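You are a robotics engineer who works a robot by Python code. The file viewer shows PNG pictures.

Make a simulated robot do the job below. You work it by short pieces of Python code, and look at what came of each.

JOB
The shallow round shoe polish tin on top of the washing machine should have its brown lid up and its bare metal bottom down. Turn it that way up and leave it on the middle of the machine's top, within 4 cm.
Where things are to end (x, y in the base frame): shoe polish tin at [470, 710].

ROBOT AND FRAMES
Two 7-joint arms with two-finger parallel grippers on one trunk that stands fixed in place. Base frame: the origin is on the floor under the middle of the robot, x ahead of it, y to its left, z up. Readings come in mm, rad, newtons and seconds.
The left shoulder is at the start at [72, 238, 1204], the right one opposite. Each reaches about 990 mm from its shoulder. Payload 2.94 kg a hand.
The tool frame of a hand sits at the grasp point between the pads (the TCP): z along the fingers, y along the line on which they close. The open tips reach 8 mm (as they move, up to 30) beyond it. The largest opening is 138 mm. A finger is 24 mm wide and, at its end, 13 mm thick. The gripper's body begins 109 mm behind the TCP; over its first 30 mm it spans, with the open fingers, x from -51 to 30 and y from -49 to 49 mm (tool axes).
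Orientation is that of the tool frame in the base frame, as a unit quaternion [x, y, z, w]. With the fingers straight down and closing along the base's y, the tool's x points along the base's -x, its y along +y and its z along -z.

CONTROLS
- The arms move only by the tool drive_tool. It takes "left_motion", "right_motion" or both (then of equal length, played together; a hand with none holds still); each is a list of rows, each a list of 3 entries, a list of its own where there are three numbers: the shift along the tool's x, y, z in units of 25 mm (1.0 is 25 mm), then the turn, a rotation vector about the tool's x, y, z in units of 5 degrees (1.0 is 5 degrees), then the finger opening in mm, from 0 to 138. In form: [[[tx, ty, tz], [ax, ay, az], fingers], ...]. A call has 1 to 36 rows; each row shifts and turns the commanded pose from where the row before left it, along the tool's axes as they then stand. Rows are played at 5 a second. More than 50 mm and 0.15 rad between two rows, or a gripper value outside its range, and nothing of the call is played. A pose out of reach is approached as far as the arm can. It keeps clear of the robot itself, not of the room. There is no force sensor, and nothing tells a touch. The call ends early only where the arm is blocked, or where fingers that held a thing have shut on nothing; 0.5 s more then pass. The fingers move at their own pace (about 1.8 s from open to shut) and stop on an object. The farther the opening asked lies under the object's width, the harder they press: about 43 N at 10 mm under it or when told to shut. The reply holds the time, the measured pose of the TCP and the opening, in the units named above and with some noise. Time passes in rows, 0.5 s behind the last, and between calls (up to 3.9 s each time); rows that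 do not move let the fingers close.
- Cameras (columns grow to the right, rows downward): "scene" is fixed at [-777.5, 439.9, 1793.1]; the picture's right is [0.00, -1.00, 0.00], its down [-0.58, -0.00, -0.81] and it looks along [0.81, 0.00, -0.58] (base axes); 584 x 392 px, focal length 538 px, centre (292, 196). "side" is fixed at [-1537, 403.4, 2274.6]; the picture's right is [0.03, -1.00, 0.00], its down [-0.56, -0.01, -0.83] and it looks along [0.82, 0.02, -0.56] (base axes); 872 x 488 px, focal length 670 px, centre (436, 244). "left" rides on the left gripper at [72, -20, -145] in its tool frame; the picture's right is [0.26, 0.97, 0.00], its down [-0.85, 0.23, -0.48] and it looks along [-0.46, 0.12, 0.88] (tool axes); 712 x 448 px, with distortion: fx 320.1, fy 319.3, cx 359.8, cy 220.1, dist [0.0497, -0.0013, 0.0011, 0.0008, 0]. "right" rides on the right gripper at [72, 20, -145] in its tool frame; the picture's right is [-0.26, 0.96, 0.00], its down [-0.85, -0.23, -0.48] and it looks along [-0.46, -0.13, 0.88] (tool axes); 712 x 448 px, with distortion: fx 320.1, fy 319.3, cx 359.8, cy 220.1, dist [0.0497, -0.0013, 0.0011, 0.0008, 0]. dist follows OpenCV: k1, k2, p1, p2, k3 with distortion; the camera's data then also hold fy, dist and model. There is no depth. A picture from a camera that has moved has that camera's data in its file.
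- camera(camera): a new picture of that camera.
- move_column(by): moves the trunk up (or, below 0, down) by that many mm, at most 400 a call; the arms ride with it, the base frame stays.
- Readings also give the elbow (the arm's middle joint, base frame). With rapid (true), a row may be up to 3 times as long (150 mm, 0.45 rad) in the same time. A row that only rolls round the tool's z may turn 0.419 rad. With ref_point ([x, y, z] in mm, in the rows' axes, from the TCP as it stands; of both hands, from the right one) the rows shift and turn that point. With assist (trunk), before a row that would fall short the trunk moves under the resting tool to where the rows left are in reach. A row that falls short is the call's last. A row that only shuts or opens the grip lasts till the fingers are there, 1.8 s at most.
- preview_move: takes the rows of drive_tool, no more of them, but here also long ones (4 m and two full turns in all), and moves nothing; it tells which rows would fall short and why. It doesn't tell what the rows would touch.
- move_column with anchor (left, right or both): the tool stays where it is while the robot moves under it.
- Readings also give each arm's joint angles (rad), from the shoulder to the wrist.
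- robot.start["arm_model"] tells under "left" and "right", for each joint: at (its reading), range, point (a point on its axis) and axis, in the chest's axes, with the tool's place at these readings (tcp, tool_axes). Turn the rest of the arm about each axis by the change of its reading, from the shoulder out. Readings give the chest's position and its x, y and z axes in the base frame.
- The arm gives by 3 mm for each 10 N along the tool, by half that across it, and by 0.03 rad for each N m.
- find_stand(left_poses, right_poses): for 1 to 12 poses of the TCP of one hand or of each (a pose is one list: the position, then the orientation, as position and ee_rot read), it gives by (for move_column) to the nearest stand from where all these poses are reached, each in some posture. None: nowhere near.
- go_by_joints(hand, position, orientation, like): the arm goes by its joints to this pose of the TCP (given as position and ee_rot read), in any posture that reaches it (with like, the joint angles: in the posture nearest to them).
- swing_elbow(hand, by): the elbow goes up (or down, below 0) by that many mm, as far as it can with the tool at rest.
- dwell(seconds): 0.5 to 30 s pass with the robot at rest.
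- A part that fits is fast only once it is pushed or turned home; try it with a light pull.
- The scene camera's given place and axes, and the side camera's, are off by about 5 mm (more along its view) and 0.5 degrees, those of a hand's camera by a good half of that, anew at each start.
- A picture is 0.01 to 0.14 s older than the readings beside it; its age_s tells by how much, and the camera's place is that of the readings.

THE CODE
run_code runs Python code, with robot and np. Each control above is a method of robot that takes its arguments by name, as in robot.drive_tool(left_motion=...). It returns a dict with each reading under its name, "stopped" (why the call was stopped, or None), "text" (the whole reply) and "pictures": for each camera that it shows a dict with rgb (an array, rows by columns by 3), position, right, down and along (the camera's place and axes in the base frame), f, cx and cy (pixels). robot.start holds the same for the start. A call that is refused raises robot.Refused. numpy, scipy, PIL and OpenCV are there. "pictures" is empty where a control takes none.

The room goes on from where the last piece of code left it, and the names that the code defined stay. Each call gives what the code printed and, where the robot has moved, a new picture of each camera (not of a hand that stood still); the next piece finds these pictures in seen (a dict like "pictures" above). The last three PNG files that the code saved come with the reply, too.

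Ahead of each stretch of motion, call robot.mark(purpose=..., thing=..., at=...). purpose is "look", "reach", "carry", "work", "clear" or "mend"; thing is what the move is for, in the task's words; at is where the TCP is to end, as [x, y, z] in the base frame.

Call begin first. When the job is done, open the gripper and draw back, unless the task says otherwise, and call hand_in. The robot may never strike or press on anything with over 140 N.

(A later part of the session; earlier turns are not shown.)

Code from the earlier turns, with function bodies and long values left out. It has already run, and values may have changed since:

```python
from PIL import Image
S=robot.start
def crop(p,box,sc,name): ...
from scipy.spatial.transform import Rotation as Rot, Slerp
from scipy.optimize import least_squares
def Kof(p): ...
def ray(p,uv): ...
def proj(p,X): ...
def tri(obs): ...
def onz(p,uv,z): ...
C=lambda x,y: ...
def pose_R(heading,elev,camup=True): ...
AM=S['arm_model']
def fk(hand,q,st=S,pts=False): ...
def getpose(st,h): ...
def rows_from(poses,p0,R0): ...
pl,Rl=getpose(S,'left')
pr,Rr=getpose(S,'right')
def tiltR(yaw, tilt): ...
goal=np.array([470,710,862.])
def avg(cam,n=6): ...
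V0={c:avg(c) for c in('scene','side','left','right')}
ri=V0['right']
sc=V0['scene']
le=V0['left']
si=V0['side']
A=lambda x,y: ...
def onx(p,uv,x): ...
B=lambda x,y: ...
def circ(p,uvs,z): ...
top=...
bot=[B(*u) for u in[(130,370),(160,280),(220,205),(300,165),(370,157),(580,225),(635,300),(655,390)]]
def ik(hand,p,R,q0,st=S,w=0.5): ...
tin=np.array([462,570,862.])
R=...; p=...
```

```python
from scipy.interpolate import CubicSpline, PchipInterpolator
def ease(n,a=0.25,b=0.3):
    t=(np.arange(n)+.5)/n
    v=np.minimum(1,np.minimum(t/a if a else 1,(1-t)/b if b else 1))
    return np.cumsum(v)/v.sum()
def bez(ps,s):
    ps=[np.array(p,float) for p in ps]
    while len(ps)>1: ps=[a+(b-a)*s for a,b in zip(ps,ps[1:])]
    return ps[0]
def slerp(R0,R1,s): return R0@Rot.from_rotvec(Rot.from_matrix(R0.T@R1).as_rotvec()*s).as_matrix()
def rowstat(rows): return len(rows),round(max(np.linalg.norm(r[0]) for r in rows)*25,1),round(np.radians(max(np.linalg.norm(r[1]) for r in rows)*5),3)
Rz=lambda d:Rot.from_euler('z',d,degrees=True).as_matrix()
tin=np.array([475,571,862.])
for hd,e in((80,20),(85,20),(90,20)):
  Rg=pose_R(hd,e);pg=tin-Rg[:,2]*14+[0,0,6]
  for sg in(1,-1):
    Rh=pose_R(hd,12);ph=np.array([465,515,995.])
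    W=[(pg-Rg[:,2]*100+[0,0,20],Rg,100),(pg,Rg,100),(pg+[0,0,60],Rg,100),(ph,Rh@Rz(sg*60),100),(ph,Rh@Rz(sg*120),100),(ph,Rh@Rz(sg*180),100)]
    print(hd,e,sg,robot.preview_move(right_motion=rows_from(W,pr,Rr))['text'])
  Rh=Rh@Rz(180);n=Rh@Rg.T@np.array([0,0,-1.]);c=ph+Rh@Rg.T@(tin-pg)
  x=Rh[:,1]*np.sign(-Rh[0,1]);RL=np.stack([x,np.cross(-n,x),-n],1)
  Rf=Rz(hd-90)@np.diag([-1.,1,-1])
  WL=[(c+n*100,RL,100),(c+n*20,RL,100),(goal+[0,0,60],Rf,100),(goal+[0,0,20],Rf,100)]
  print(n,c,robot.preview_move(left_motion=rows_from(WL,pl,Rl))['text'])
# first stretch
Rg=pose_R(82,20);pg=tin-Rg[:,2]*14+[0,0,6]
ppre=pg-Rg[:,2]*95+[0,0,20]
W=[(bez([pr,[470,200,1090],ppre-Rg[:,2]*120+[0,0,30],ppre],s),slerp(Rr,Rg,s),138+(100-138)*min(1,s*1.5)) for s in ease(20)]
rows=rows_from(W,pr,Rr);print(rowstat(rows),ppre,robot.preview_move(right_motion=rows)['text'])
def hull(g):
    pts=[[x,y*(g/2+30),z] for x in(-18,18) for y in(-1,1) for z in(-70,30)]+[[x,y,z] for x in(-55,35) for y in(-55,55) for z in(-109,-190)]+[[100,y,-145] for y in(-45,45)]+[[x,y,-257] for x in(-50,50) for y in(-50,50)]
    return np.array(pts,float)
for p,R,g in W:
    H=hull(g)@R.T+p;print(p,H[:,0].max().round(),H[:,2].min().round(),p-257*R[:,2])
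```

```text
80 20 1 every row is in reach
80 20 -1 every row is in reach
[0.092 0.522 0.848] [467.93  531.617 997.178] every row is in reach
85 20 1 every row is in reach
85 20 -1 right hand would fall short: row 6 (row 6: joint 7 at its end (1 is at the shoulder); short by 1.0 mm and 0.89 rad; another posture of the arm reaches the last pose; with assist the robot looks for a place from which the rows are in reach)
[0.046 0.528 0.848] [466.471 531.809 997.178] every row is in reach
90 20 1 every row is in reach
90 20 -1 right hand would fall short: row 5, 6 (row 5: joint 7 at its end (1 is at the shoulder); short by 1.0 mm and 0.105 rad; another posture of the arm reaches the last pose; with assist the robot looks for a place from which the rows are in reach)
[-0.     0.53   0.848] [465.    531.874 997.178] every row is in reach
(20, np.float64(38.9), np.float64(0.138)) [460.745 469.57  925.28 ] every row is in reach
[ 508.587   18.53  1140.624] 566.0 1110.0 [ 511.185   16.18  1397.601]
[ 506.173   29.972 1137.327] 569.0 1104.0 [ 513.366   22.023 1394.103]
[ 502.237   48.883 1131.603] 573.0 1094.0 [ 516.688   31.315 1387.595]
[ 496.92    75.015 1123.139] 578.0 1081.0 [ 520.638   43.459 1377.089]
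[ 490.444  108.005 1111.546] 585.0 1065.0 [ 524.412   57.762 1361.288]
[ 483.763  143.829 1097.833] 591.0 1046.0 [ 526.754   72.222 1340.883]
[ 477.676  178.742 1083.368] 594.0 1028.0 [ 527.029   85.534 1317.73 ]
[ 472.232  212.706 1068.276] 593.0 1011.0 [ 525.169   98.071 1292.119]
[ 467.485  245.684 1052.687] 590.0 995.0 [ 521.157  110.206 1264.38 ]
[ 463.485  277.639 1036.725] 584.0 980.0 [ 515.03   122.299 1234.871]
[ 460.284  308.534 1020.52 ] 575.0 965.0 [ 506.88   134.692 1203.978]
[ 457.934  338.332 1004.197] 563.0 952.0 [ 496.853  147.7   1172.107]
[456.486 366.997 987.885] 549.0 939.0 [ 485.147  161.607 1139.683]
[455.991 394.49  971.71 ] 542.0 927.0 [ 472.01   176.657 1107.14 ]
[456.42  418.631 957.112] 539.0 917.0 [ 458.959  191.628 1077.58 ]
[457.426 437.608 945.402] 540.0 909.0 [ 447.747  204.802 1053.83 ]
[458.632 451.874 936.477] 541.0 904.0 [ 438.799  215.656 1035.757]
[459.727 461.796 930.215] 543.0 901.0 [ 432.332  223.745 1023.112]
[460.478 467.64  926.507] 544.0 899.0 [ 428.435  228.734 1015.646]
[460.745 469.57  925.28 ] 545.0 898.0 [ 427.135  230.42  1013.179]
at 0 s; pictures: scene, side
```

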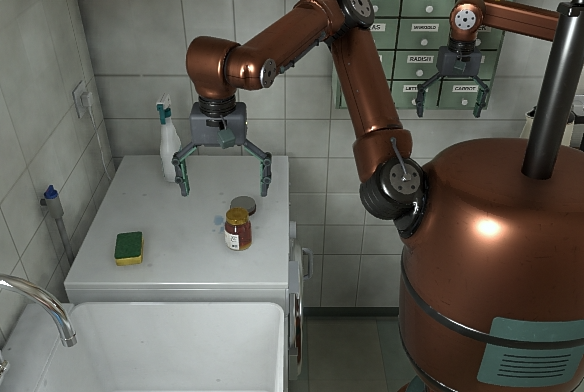

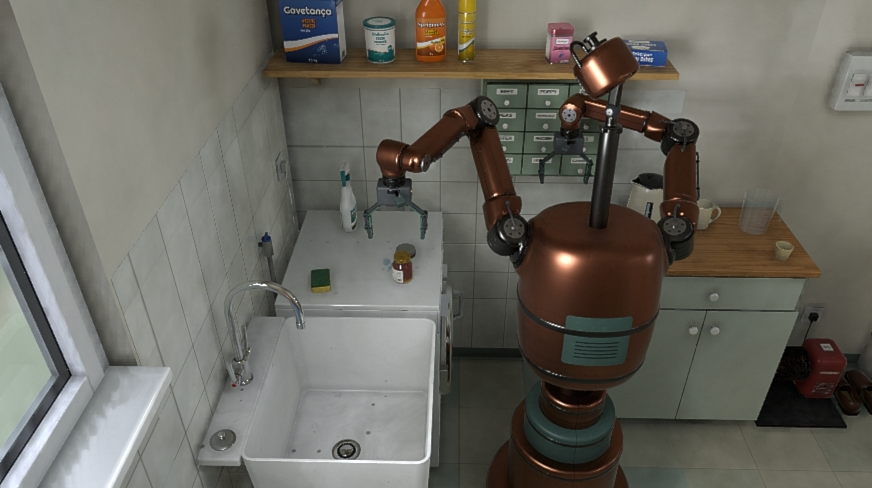

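```python
W=[(bez([pr,[435,190,1085],ppre-Rg[:,2]*120+[0,0,30],ppre],s),slerp(Rr,Rg,s),138+(100-138)*min(1,s*2.5)) for s in ease(20)]
rows=rows_from(W,pr,Rr);print(rowstat(rows),max((hull(g)@R.T+p)[:,0].max() for p,R,g in W))
t=robot.preview_move(right_motion=rows)['text'];print(t)
assert t.startswith('every row')
robot.mark(purpose='reach',thing='shoe polish tin',at=[float(v) for v in pg])
st=robot.drive_tool(right_motion=rows);print(st['text'],st['stopped'])
cmdR=W[-1]
```

```text
(20, np.float64(38.9), np.float64(0.138)) 578.1280570455209
every row is in reach
time_s: 4.6
left_position: [75.4, 561.3, 1197.4]
left_ee_rot: [0.0, 1.0, 0.0, 0.0]
left_opening: 138.0
left_joint angles: [2.264, 0.675, 1.073, 2.264, 0.717, 1.522, 0.471]
left_elbow: [344.3, 326.2, 1446.2]
right_position: [464.4, 470.4, 924.1]
right_ee_rot: [0.617, 0.538, 0.434, -0.375]
right_opening: 99.6
right_joint angles: [1.595, -0.023, -1.653, 1.096, -1.257, -0.031, -0.298]
right_elbow: [415.5, -97.2, 1122.8]
right joints allow a turn about the tool's z of: [5.236, -4.363]
trunk travel left (down, up): [-344.0, 390.0]
chest position: [31.9, 0.5, 1173.3]
chest axes: [[0.996, 0.0, -0.0889], [0.0, 1.0, -0.0005], [0.0889, 0.0005, 0.996]] None
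at 5 s; pictures: scene, right, side
```

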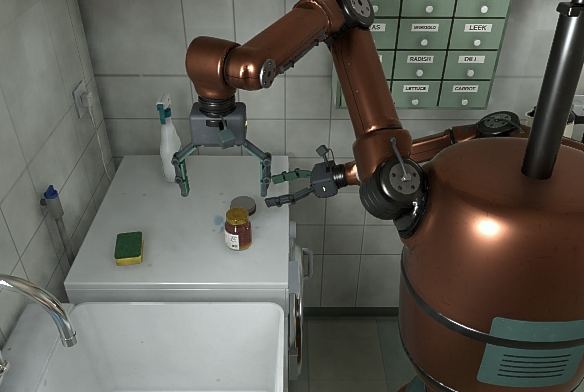

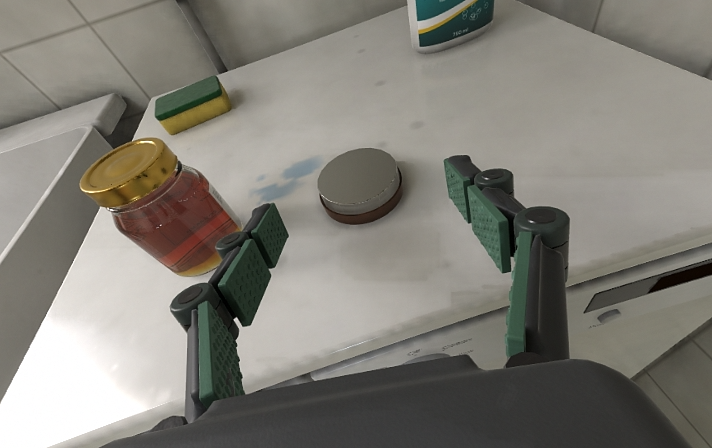

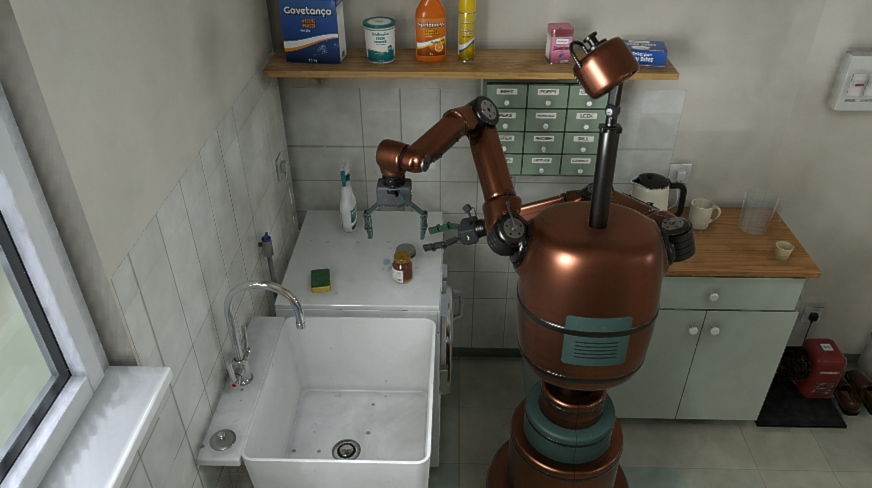

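```python
V1={c:avg(c) for c in('scene','side','left','right')}
r=robot.camera(camera='right');print(r['text'])
p1,R1=getpose(st,'right');print(p1-cmdR[0],np.degrees(Rot.from_matrix(R1@cmdR[1].T).as_rotvec()))
print(V1['right']['position'],R1.T@(V1['right']['position']-p1))
def cropc(p,box,sc,name,lo=None,hi=None):
    a=p['rgb'][box[1]:box[3],box[0]:box[2]].astype(float)
    if lo is not None:a=(a-lo)/(hi-lo)*255
    im=Image.fromarray(np.clip(a,0,255).astype(np.uint8));im.resize((im.width*sc,im.height*sc),Image.BICUBIC).save(name)
cropc(V1['right'],(305,135,415,235),10,'a.png')
cropc(V1['right'],(180,30,480,250),4,'b.png',80,210)
cropc(V1['left'],(170,210,490,400),4,'c.png',20,170)
```

```text
taken
[ 3.655  0.83  -1.18 ] [ 0.    -0.245  0.004]
[ 466.4  357.3 1041.4] [  72.03    18.21  -145.034]
at 5 s; pictures: a.png, b.png, c.png
```

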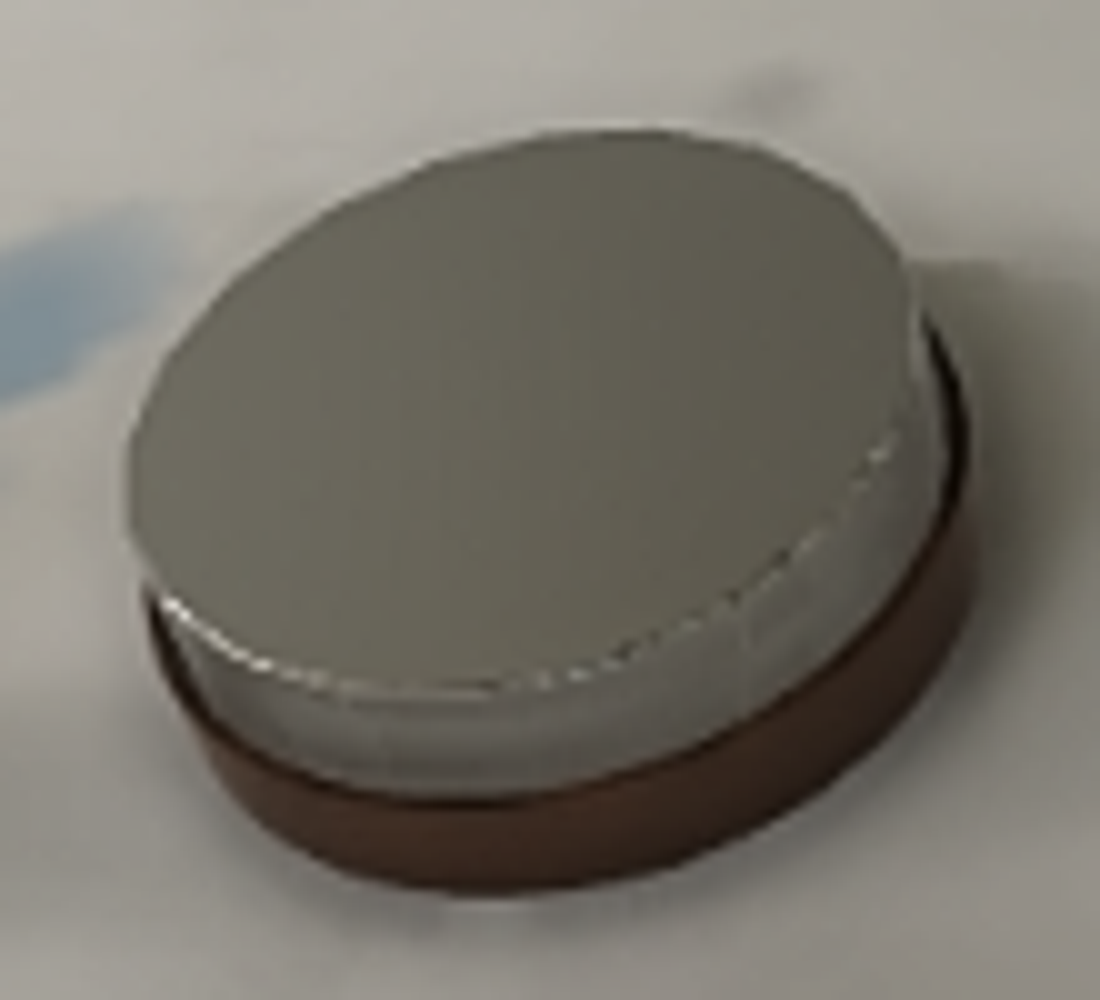

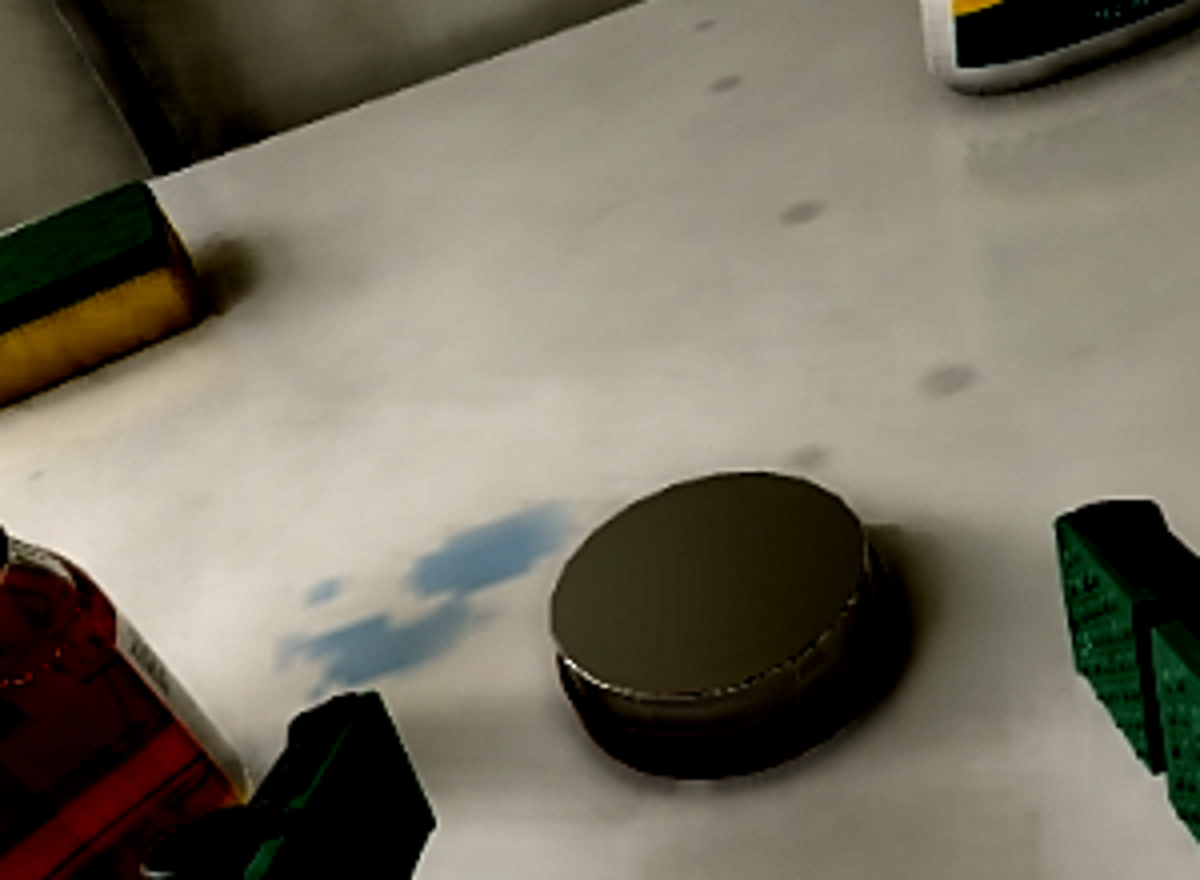

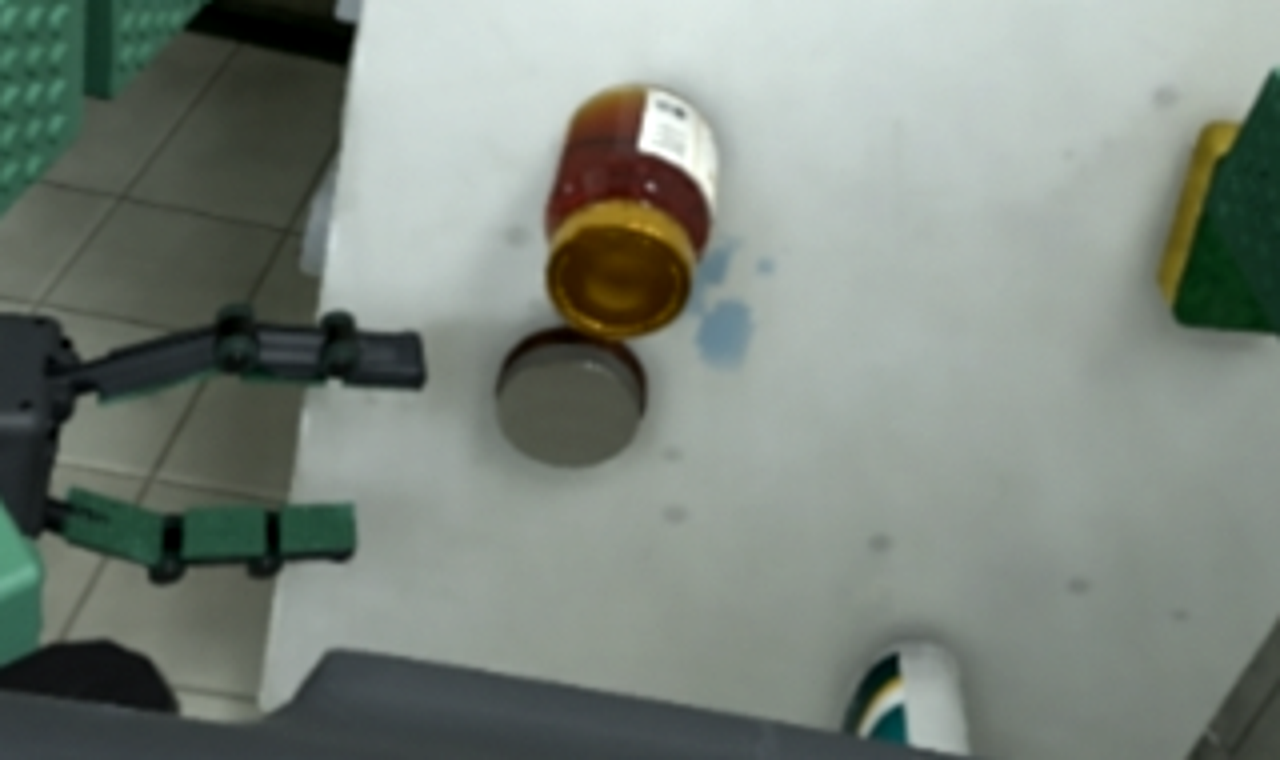

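```python
def camT(p): 
    U,_,Vt=np.linalg.svd(np.stack([p['right'],p['down'],p['along']],1));return np.array(p['position'],float),U@Vt
MT={}
for h,s_ in(('left',S),('right',st)):
    pc,Rc=camT(s_['pictures'][h]);pt,Rt=getpose(s_,h);MT[h]=(Rt.T@(pc-pt),Rt.T@Rc);print(h,MT[h])
def tcp_of(p,h):
    pc,Rc=camT(p);Rt=Rc@MT[h][1].T;return pc-Rt@MT[h][0],Rt
p1,R1=tcp_of(V1['right'],'right');print(p1,p1-cmdR[0],np.degrees(Rot.from_matrix(R1@cmdR[1].T).as_rotvec()))
ri,le=V1['right'],V1['left']
Rr_=lambda x,y:(180+x/4,30+y/4);Ll=lambda x,y:(170+x/4,210+y/4)
spots=[(Rr_(325,591),Ll(765,266)),(Rr_(808,457),Ll(672,454)),(Rr_(948,380),Ll(675,514)),(Rr_(801,212),Ll(879,542)),(Rr_(724,84),Ll(1078,585)),(Rr_(705,25),Ll(1180,614)),(Rr_(36,475),Ll(1069,154))]
for a,b in spots:print(tri([(ri,a),(le,b)]))
Ta=lambda x,y:(305+x/10,135+y/10)
topR=[Ta(*u) for u in[(124,490),(160,370),(240,272),(330,208),(430,163),(540,133),(650,127),(760,147),(850,192),(905,262),(880,452),(780,565),(630,655),(545,682),(420,694),(262,665),(175,605)]]
botR=[Ta(*u) for u in[(225,780),(300,848),(400,888),(500,897),(600,887),(700,858),(800,803),(900,722),(962,630)]]
midR=[Ta(*u) for u in[(200,705),(260,757),(340,788),(450,801),(560,790),(680,755),(790,690),(880,605),(935,520),(948,440)]]
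for z in(870,874,878,882):print(z,circ(ri,topR,z),circ(V0['left'],top,z))
for z in(846,850,854,858):print(z,circ(ri,botR,z),circ(V0['left'],bot,z))
for z in(860,864,868):print(z,circ(ri,midR,z))
cropc(ri,(160,190,310,340),7,'a.png',0,140)
cropc(ri,(430,140,580,290),7,'b.png',0,140)
cropc(le,(190,275,290,365),11,'c.png',0,140)
```

```text
left (array([  71.9,  -20.4, -144.7]), array([[ 0.262, -0.849, -0.46 ],
       [ 0.965,  0.23 ,  0.124],
       [ 0.001, -0.476,  0.879]]))
Traceback (most recent call last):
  File "code10", line 6, in <module>
    pc,Rc=camT(s_['pictures'][h]);pt,Rt=getpose(s_,h);MT[h]=(Rt.T@(pc-pt),Rt.T@Rc);print(h,MT[h])
               ~~~~~~~~~~~~~~^^^
KeyError: 'right'
at 5 s; pictures: none, as the robot has not moved
```

```python
for h,s_ in(('left',S),('right',S)):
    pc,Rc=camT(s_['pictures'][h]);pt,Rt=getpose(s_,h);MT[h]=(Rt.T@(pc-pt),Rt.T@Rc);print(h,MT[h])
def tcp_of(p,h):
    pc,Rc=camT(p);Rt=Rc@MT[h][1].T;return pc-Rt@MT[h][0],Rt
p1,R1=tcp_of(V1['right'],'right');print(p1,p1-cmdR[0],np.degrees(Rot.from_matrix(R1@cmdR[1].T).as_rotvec()))
ri,le=V1['right'],V1['left']
Rr_=lambda x,y:(180+x/4,30+y/4);Ll=lambda x,y:(170+x/4,210+y/4)
spots=[(Rr_(325,591),Ll(765,266)),(Rr_(808,457),Ll(672,454)),(Rr_(948,380),Ll(675,514)),(Rr_(801,212),Ll(879,542)),(Rr_(724,84),Ll(1078,585)),(Rr_(705,25),Ll(1180,614)),(Rr_(36,475),Ll(1069,154))]
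for a,b in spots:print(tri([(ri,a),(le,b)]))
Ta=lambda x,y:(305+x/10,135+y/10)
topR=[Ta(*u) for u in[(124,490),(160,370),(240,272),(330,208),(430,163),(540,133),(650,127),(760,147),(850,192),(905,262),(880,452),(780,565),(630,655),(545,682),(420,694),(262,665),(175,605)]]
botR=[Ta(*u) for u in[(225,780),(300,848),(400,888),(500,897),(600,887),(700,858),(800,803),(900,722),(962,630)]]
midR=[Ta(*u) for u in[(200,705),(260,757),(340,788),(450,801),(560,790),(680,755),(790,690),(880,605),(935,520),(948,440)]]
for z in(870,874,878,882):print(z,circ(ri,topR,z),circ(V0['left'],top,z))
for z in(846,850,854,858):print(z,circ(ri,botR,z),circ(V0['left'],bot,z))
for z in(860,864,868):print(z,circ(ri,midR,z))
cropc(ri,(160,190,310,340),7,'a.png',0,140)
cropc(ri,(430,140,580,290),7,'b.png',0,140)
cropc(le,(190,275,290,365),11,'c.png',0,140)
```

```text
left (array([  71.9,  -20.4, -144.7]), array([[ 0.262, -0.849, -0.46 ],
       [ 0.965,  0.23 ,  0.124],
       [ 0.001, -0.476,  0.879]]))
right (array([  71.48 ,   20.49 , -144.875]), array([[-0.262, -0.848, -0.461],
       [ 0.965, -0.23 , -0.125],
       [ 0.001, -0.477,  0.879]]))
[462.151 470.866 924.77 ] [ 1.406  1.295 -0.511] [ 0.051 -0.146 -0.101]
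(array([376.087, 643.081, 849.681]), [np.float64(3.5), np.float64(3.5)])
(array([506.399, 628.647, 849.798]), [np.float64(4.3), np.float64(4.3)])
(array([548.097, 640.475, 849.598]), [np.float64(4.9), np.float64(4.9)])
(array([539.642, 753.105, 849.459]), [np.float64(4.8), np.float64(4.8)])
(array([541.628, 869.375, 849.2  ]), [np.float64(5.1), np.float64(5.1)])
(array([548.439, 933.008, 848.656]), [np.float64(5.0), np.float64(5.0)])
(array([278.255, 760.315, 847.941]), [np.float64(3.7), np.float64(3.7)])
870 (array([468.837, 567.634,  34.357]), np.float64(0.5082534357484647)) (array([479.343, 571.115,  35.233]), np.float64(0.8763505311478994))
874 (array([468.781, 562.725,  33.555]), np.float64(0.4963922121831672)) (array([475.313, 570.858,  34.935]), np.float64(0.8689269775788944))
878 (array([468.724, 557.817,  32.753]), np.float64(0.4845309886757363)) (array([471.283, 570.6  ,  34.636]), np.float64(0.8615034242619046))
882 (array([468.667, 552.908,  31.952]), np.float64(0.4726697652182992)) (array([467.253, 570.342,  34.338]), np.float64(0.8540798706278849))
846 (array([468.792, 568.554,  36.203]), np.float64(0.2959829367545126)) (array([481.039, 571.059,  37.977]), np.float64(1.4459787843278633))
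850 (array([468.743, 564.229,  35.462]), np.float64(0.2899239205263697)) (array([477.19 , 570.814,  37.671]), np.float64(1.4343223652536068))
854 (array([468.694, 559.905,  34.721]), np.float64(0.2838649045754664)) (array([473.341, 570.569,  37.365]), np.float64(1.4226659465218177))
858 (array([468.645, 555.58 ,  33.98 ]), np.float64(0.27780588837820375)) (array([469.493, 570.324,  37.059]), np.float64(1.4110095273532508))
860 (array([468.417, 565.617,  34.882]), np.float64(0.20637438011007703))
864 (array([468.373, 561.023,  34.113]), np.float64(0.2018236770512516))
868 (array([468.328, 556.43 ,  33.344]), np.float64(0.19727297420368473))
at 5 s; pictures: a.png, b.png, c.png
```

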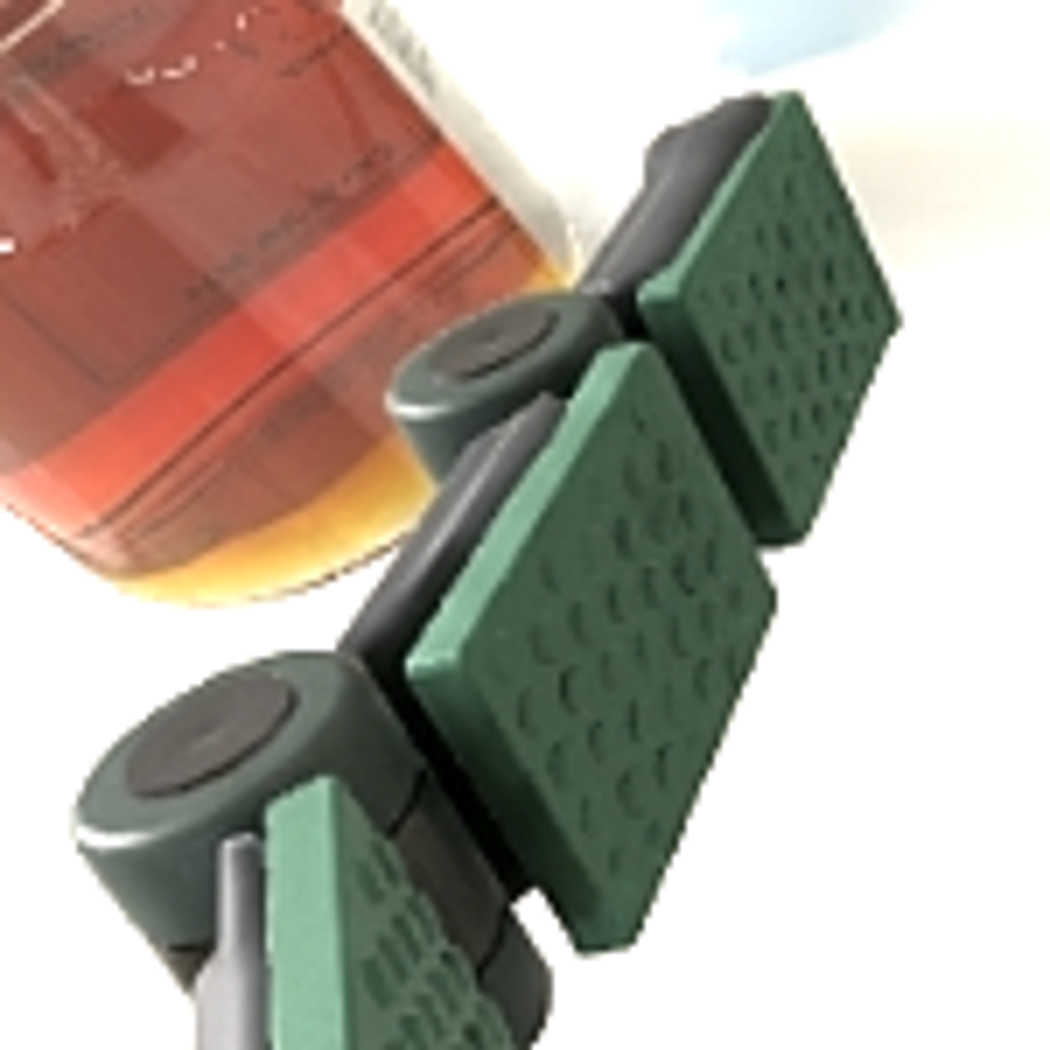

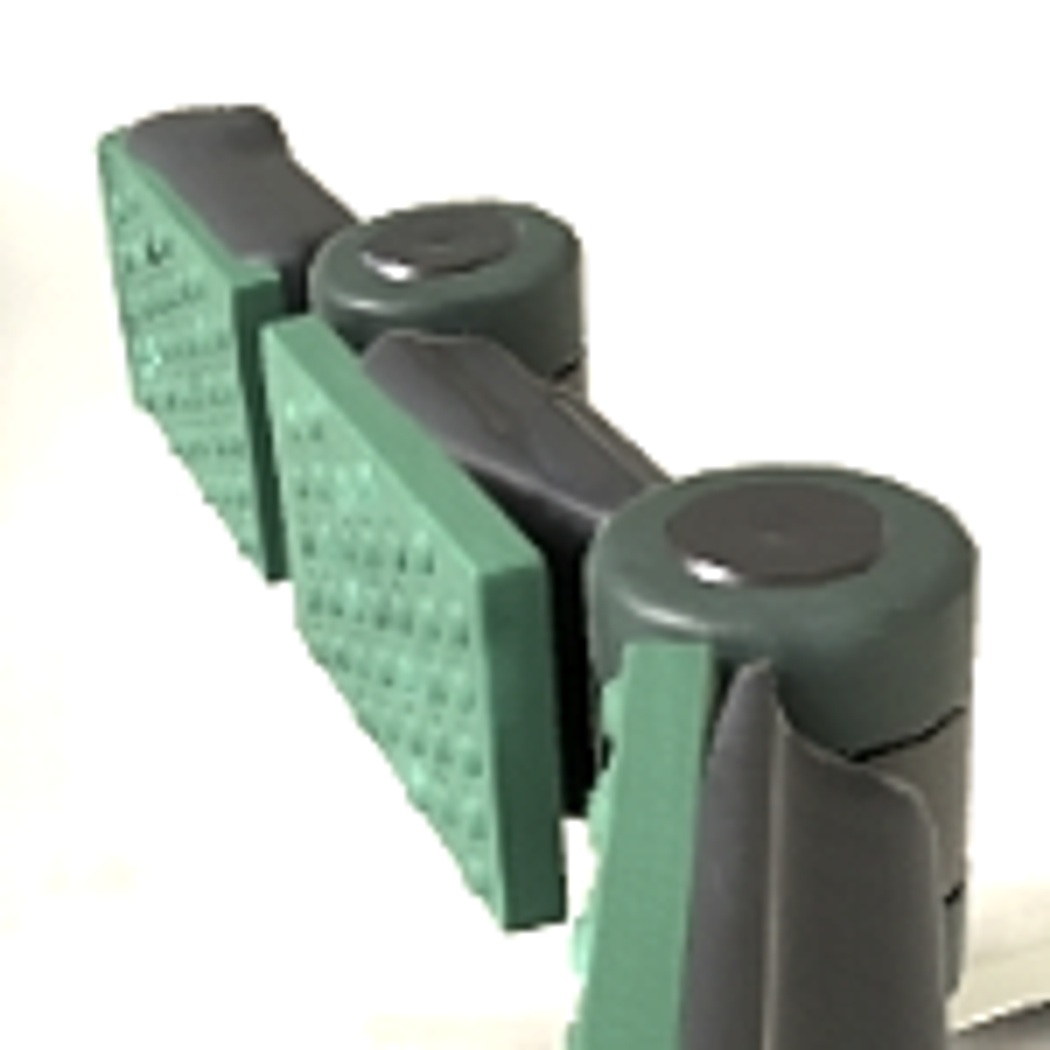

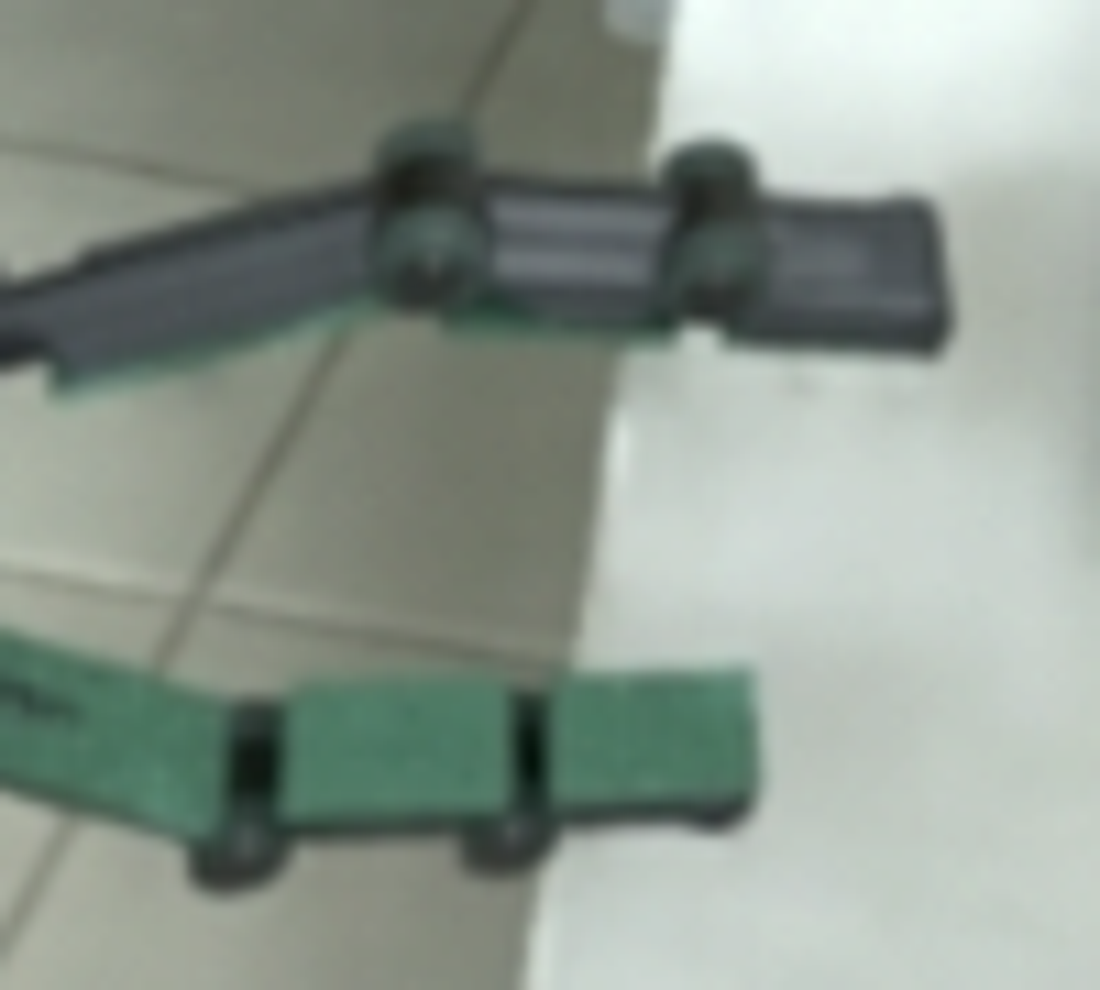

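```python
Fa=lambda x,y:(160+x/7,190+y/7);Fb=lambda x,y:(430+x/7,140+y/7);Fc=lambda x,y:(190+x/11,275+y/11)
# (xsign,ysign,edge index) -> pixel
padR={(1,-1,0):Fa(800,90),(-1,-1,0):Fa(904,320),(1,-1,1):Fa(672,298),(-1,-1,1):Fa(804,543),(1,-1,2):Fa(655,342),(-1,-1,2):Fa(780,600),(1,-1,3):Fa(462,668),(-1,-1,3):Fa(632,950),
      (1,1,0):Fb(97,138),(-1,1,0):Fb(134,402),(1,1,1):Fb(232,288),(-1,1,1):Fb(268,584),(1,1,2):Fb(262,325),(-1,1,2):Fb(298,630),(1,1,3):Fb(480,572),(-1,1,3):Fb(507,934)}
padL={(-1,1,0):Fc(754,666),(1,1,0):Fc(760,789),(-1,1,1):Fc(548,675),(1,1,1):Fc(548,803),(-1,1,3):Fc(285,684),(1,1,3):Fc(278,822)}
hinR={(-1,0):Fa(498,342),(-1,1):Fa(208,735),(1,0):Fb(438,243),(1,1):Fb(772,535)}
hinL={(-1,0):Fc(717,285),(-1,1):Fc(430,268),(1,0):Fc(511,834),(1,1):Fc(240,846)}
def adj(p,d):
    pc,Rc=camT(p);q=dict(p);Rn=Rc@Rot.from_rotvec(np.radians(d[3:6])).as_matrix()
    q['position']=pc+Rc@d[:3];q['right'],q['down'],q['along']=Rn.T;return q
def unpack(v):return v[:6],v[6:12],v[12:16],v[16],v[17:19],v[19:25],v[25],v[26:32],v[32:].reshape(-1,2)
def circ_res(p,uvs,c,z,r):
    out=[]
    for u in uvs:
        Q=onz(p,u,z);d=Q[:2]-c;a=np.arctan2(d[1],d[0])
        U=proj(p,[[*(c+r*np.array([np.cos(b),np.sin(b)])),z] for b in(a,a+.01)])
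        t=U[1]-U[0];t/=np.linalg.norm(t);e=np.array(u)-U[0];out.append(t[0]*e[1]-t[1]*e[0])
    return np.array(out)
def res(v):
    dr,dl,ze,hw,gy,hg,zt,T,sp=unpack(v);a,b=adj(ri,dr),adj(le,dl);b0=adj(V0['left'],dl)
    o=[dr[:3]/2,dr[3:]/.25,dl[:3]/2,dl[3:]/.25,[(hw-12)/.4],(gy-50)/.7]
    for cam,obs,s in((a,padR,.6),(b,padL,.6)):
        for (sx,sy,i),u in obs.items():o.append((proj(cam,p1+R1@[sx*hw,sy*(gy[0]+(gy[1]-gy[0])*[0,.45,.5,1][i]),ze[i]])[0]-u)/s)
    for cam,obs,s in((a,hinR,.6),(b,hinL,.6)):
        for (sy,i),u in obs.items():o.append((proj(cam,p1+R1@(hg[3*i:3*i+3]*[1,sy,1]))[0]-u)/s)
    for (ua,ub),s in zip(spots,sp):o+= [(proj(a,[*s,zt])[0]-ua)/.4,(proj(b,[*s,zt])[0]-ub)/.4]
    o+=[circ_res(a,topR,T[:2],zt+T[2],T[3])/.6,circ_res(a,botR,T[:2],zt+.5,T[4])/.6,circ_res(a,midR,T[:2],zt+T[5],T[3]+.5)/.6,circ_res(b0,top,T[:2],zt+T[2],T[3])/.8,circ_res(b0,bot[1:-1],T[:2],zt+.5,T[4])/.8]
    return np.concatenate(o)
v0=np.r_[np.zeros(12),22,-8,-12,-45,12,50,50,16,60,-10,16,62,-50,850,470,566,23,34,36,11,np.array([tri([(ri,a),(le,b)])[0][:2] for a,b in spots]).ravel()]
f=least_squares(res,v0);sd=np.sqrt(np.diag(np.linalg.inv(f.jac.T@f.jac)))
for n,a,b in zip('dr dl ze hw gy hg zt T'.split(),unpack(f.x),unpack(sd)):print(n,a,b)
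print(np.sqrt(np.mean(f.fun**2)),np.abs(f.fun).max())
DR,DL=f.x[:6],f.x[6:12];fit1=f
```

```text
dr [-2.188 -2.817 -2.719  0.104  0.089  0.161] [0.354 0.887 1.532 0.102 0.121 0.056]
dl [ 0.45  -0.101  1.415  0.406  0.042  0.12 ] [1.733 1.454 1.874 0.13  0.168 0.103]
ze [ 23.297  -9.488 -15.705 -48.511] [1.968 1.862 1.849 1.765]
hw 11.421115383460144 0.10389329619793555
gy [49.516 51.45 ] [0.319 0.34 ]
hg [ 12.072  62.727 -11.78   12.393  63.587 -51.909] [0.402 0.445 1.855 0.385 0.485 1.769]
zt 849.9902888120296 0.9495646883316455
T [468.357 569.961  23.29   34.619  36.604  10.915] [0.404 1.928 0.493 0.203 0.42  0.595]
0.6948650502474505 2.6701533586966284
at 5 s; pictures: none, as the robot has not moved
```

```python
a,b=adj(ri,DR),adj(le,DL)
print('jar top',tri([(a,(122,165)),(b,Ll(619,279))]))
tin=np.array([468.4,569.5,850+11.6])
hd=82;Rg=pose_R(hd,20);hv=np.array([np.cos(np.radians(hd)),np.sin(np.radians(hd)),0])
pg=np.r_[(tin-13*hv)[:2],873.8]
p0=(p1+cmdR[0])/2;R0=slerp(R1,cmdR[1],.5)
W=[(bez([p0,pg-hv*30+[0,0,12],pg],s),slerp(R0,Rg,s),100) for s in ease(7,.25,.6)]
rows=rows_from(W,p0,R0);print(rowstat(rows),pg)
t=robot.preview_move(right_motion=rows)['text'];print(t)
assert t.startswith('every row')
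robot.mark(purpose='reach',thing='shoe polish tin',at=[float(v) for v in pg])
st=robot.drive_tool(right_motion=rows);print(st['text'],st['stopped'])
cmdR=W[-1]
V2={c:avg(c,3) for c in('left','right')}
p2,R2=tcp_of(V2['right'],'right');print(p2,p2-pg,np.degrees(Rot.from_matrix(R2@Rg.T).as_rotvec()))
from PIL import ImageDraw
def tin_rings(c,n):
    n=n/np.linalg.norm(n);u=np.cross(n,[.3,.5,.1]);u/=np.linalg.norm(u);w=np.cross(n,u)
    t=np.linspace(0,2*np.pi,48,endpoint=False)[:,None];e=np.cos(t)*u+np.sin(t)*w
    return [c-n*11.6+34.6*e,c+n*11.2+36.6*e,c+n*.7+36.6*e]
def overlay(p,sets,name,m=40,sc=None):
    U=[proj(p,s) for s in sets];al=np.vstack(U);H,Wd=p['rgb'].shape[:2]
    box=(int(max(0,al[:,0].min()-m)),int(max(0,al[:,1].min()-m)),int(min(Wd,al[:,0].max()+m)),int(min(H,al[:,1].max()+m)))
    sc=sc or max(1,1000//max(box[2]-box[0],box[3]-box[1]))
    im=Image.fromarray(np.clip(p['rgb']*1.4,0,255).astype(np.uint8)).crop(box);im=im.resize((im.width*sc,im.height*sc),Image.BICUBIC);d=ImageDraw.Draw(im)
    for u,col in zip(U,['red','yellow','cyan','magenta','white','blue']*3):
        for x,y in (u-box[:2])*sc:d.ellipse((x-1.5,y-1.5,x+1.5,y+1.5),fill=col)
    im.save(name);return box,sc
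print(overlay(adj(V2['right'],DR),tin_rings(tin,np.array([0,0,-1.])),'a.png',70))
print(overlay(adj(V2['left'],DL),tin_rings(tin,np.array([0,0,-1.])),'b.png',50))
```

```text
jar top (array([320.895, 571.245, 946.805]), [np.float64(0.3), np.float64(0.3)])
(7, np.float64(26.6), np.float64(0.0)) [466.591 556.627 873.8  ]
every row is in reach
time_s: 7.3
left_position: [75.4, 561.4, 1197.4]
left_ee_rot: [0.0, 1.0, 0.0, 0.0]
left_opening: 138.0
left_joint angles: [2.265, 0.675, 1.072, 2.262, 0.716, 1.524, 0.471]
left_elbow: [344.3, 326.2, 1446.2]
right_position: [466.5, 555.9, 873.9]
right_ee_rot: [0.617, 0.539, 0.433, -0.375]
right_opening: 99.6
right_joint angles: [1.3, -0.408, -1.428, 0.562, -0.602, 0.154, -1.398]
right_elbow: [313.8, -9.2, 1021.3]
right joints allow a turn about the tool's z of: [3.491, -1.571]
trunk travel left (down, up): [-344.0, 390.0]
chest position: [32.1, 0.6, 1172.8]
chest axes: [[0.996, -0.0001, -0.0893], [0.0, 1.0, -0.0006], [0.0893, 0.0006, 0.996]] None
[466.216 557.358 874.059] [-0.375  0.731  0.259] [-0.003 -0.216 -0.112]
((230, 90, 502, 353), 3)
((243, 241, 381, 376), 7)
at 7 s; pictures: scene, right, side, a.png, b.png
```

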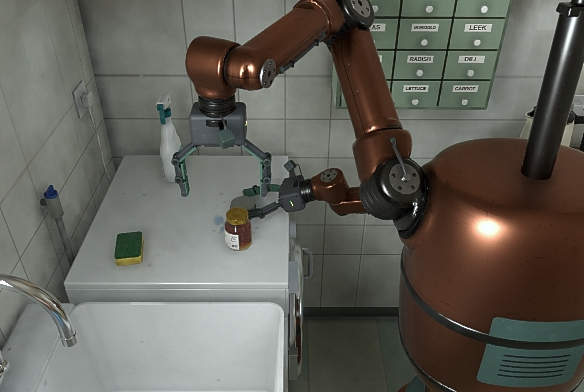

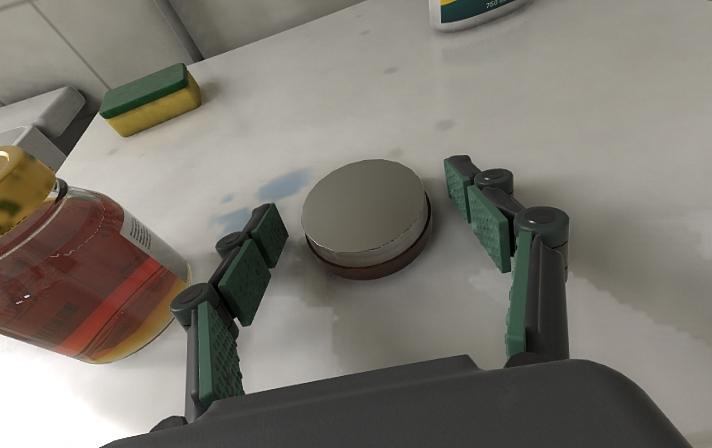

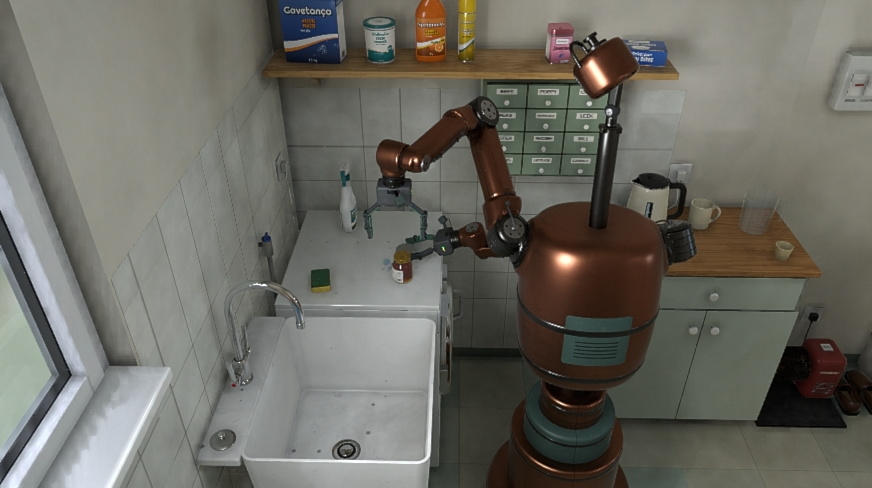

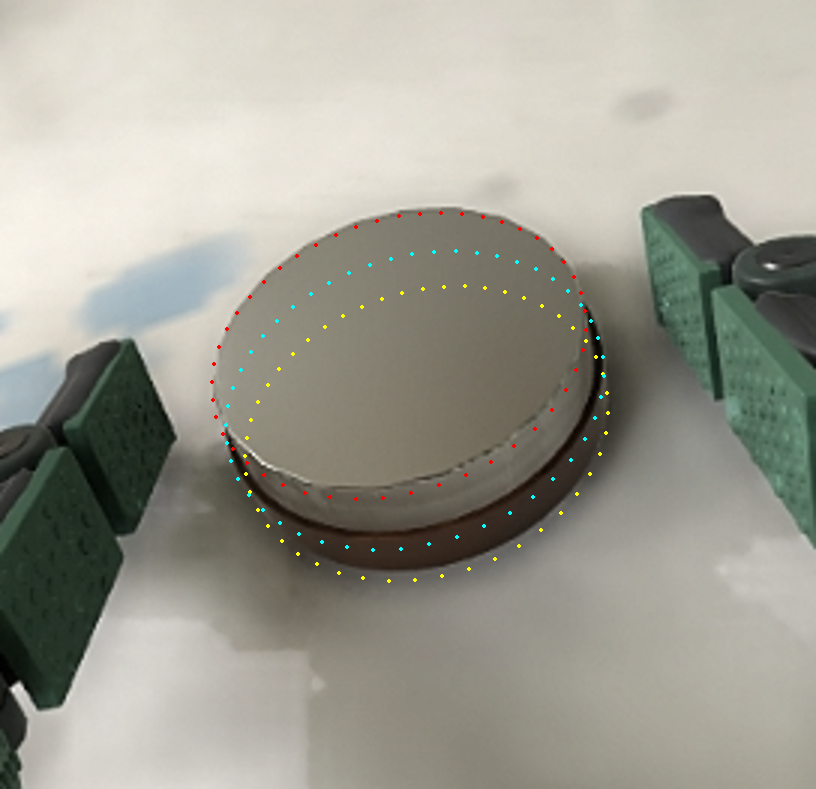

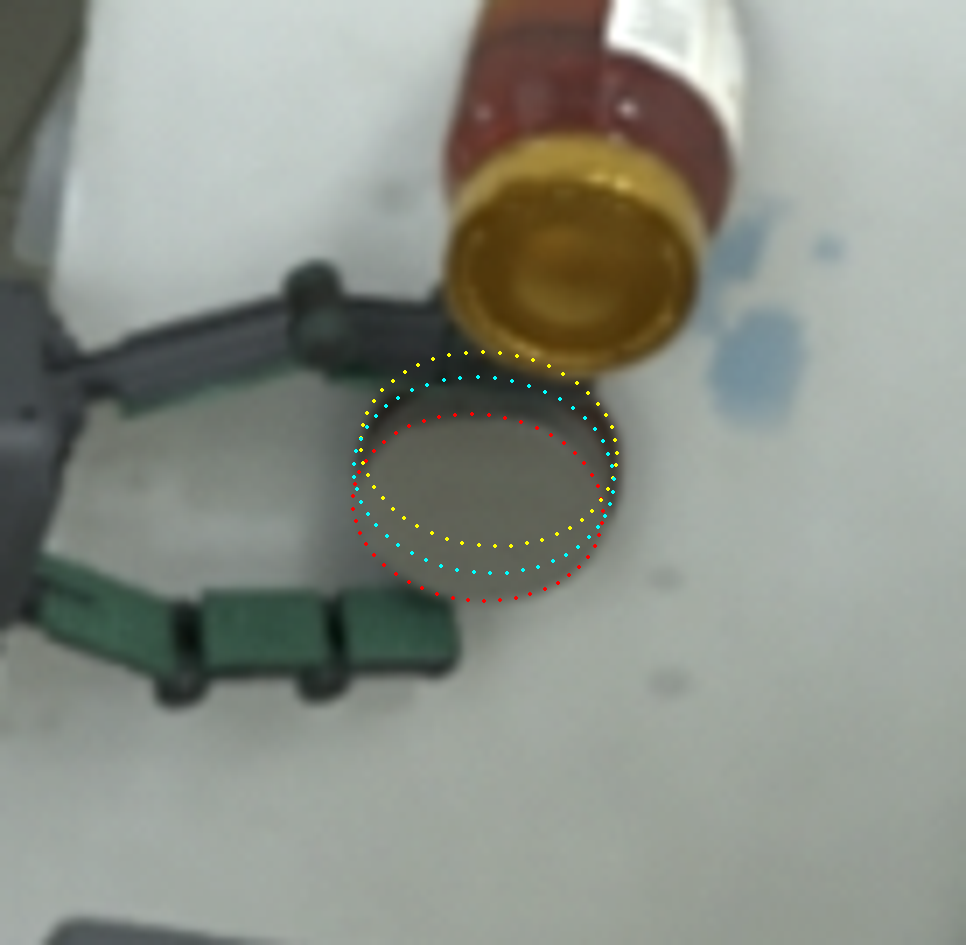

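```python
cropc(V2['right'],(290,150,445,290),7,'a.png',0,170)
cropc(V2['right'],(200,20,480,230),4,'b.png',80,200)
cropc(V2['left'],(245,270,345,350),11,'c.png',0,120)
```

```text
at 7 s; pictures: a.png, b.png, c.png
```

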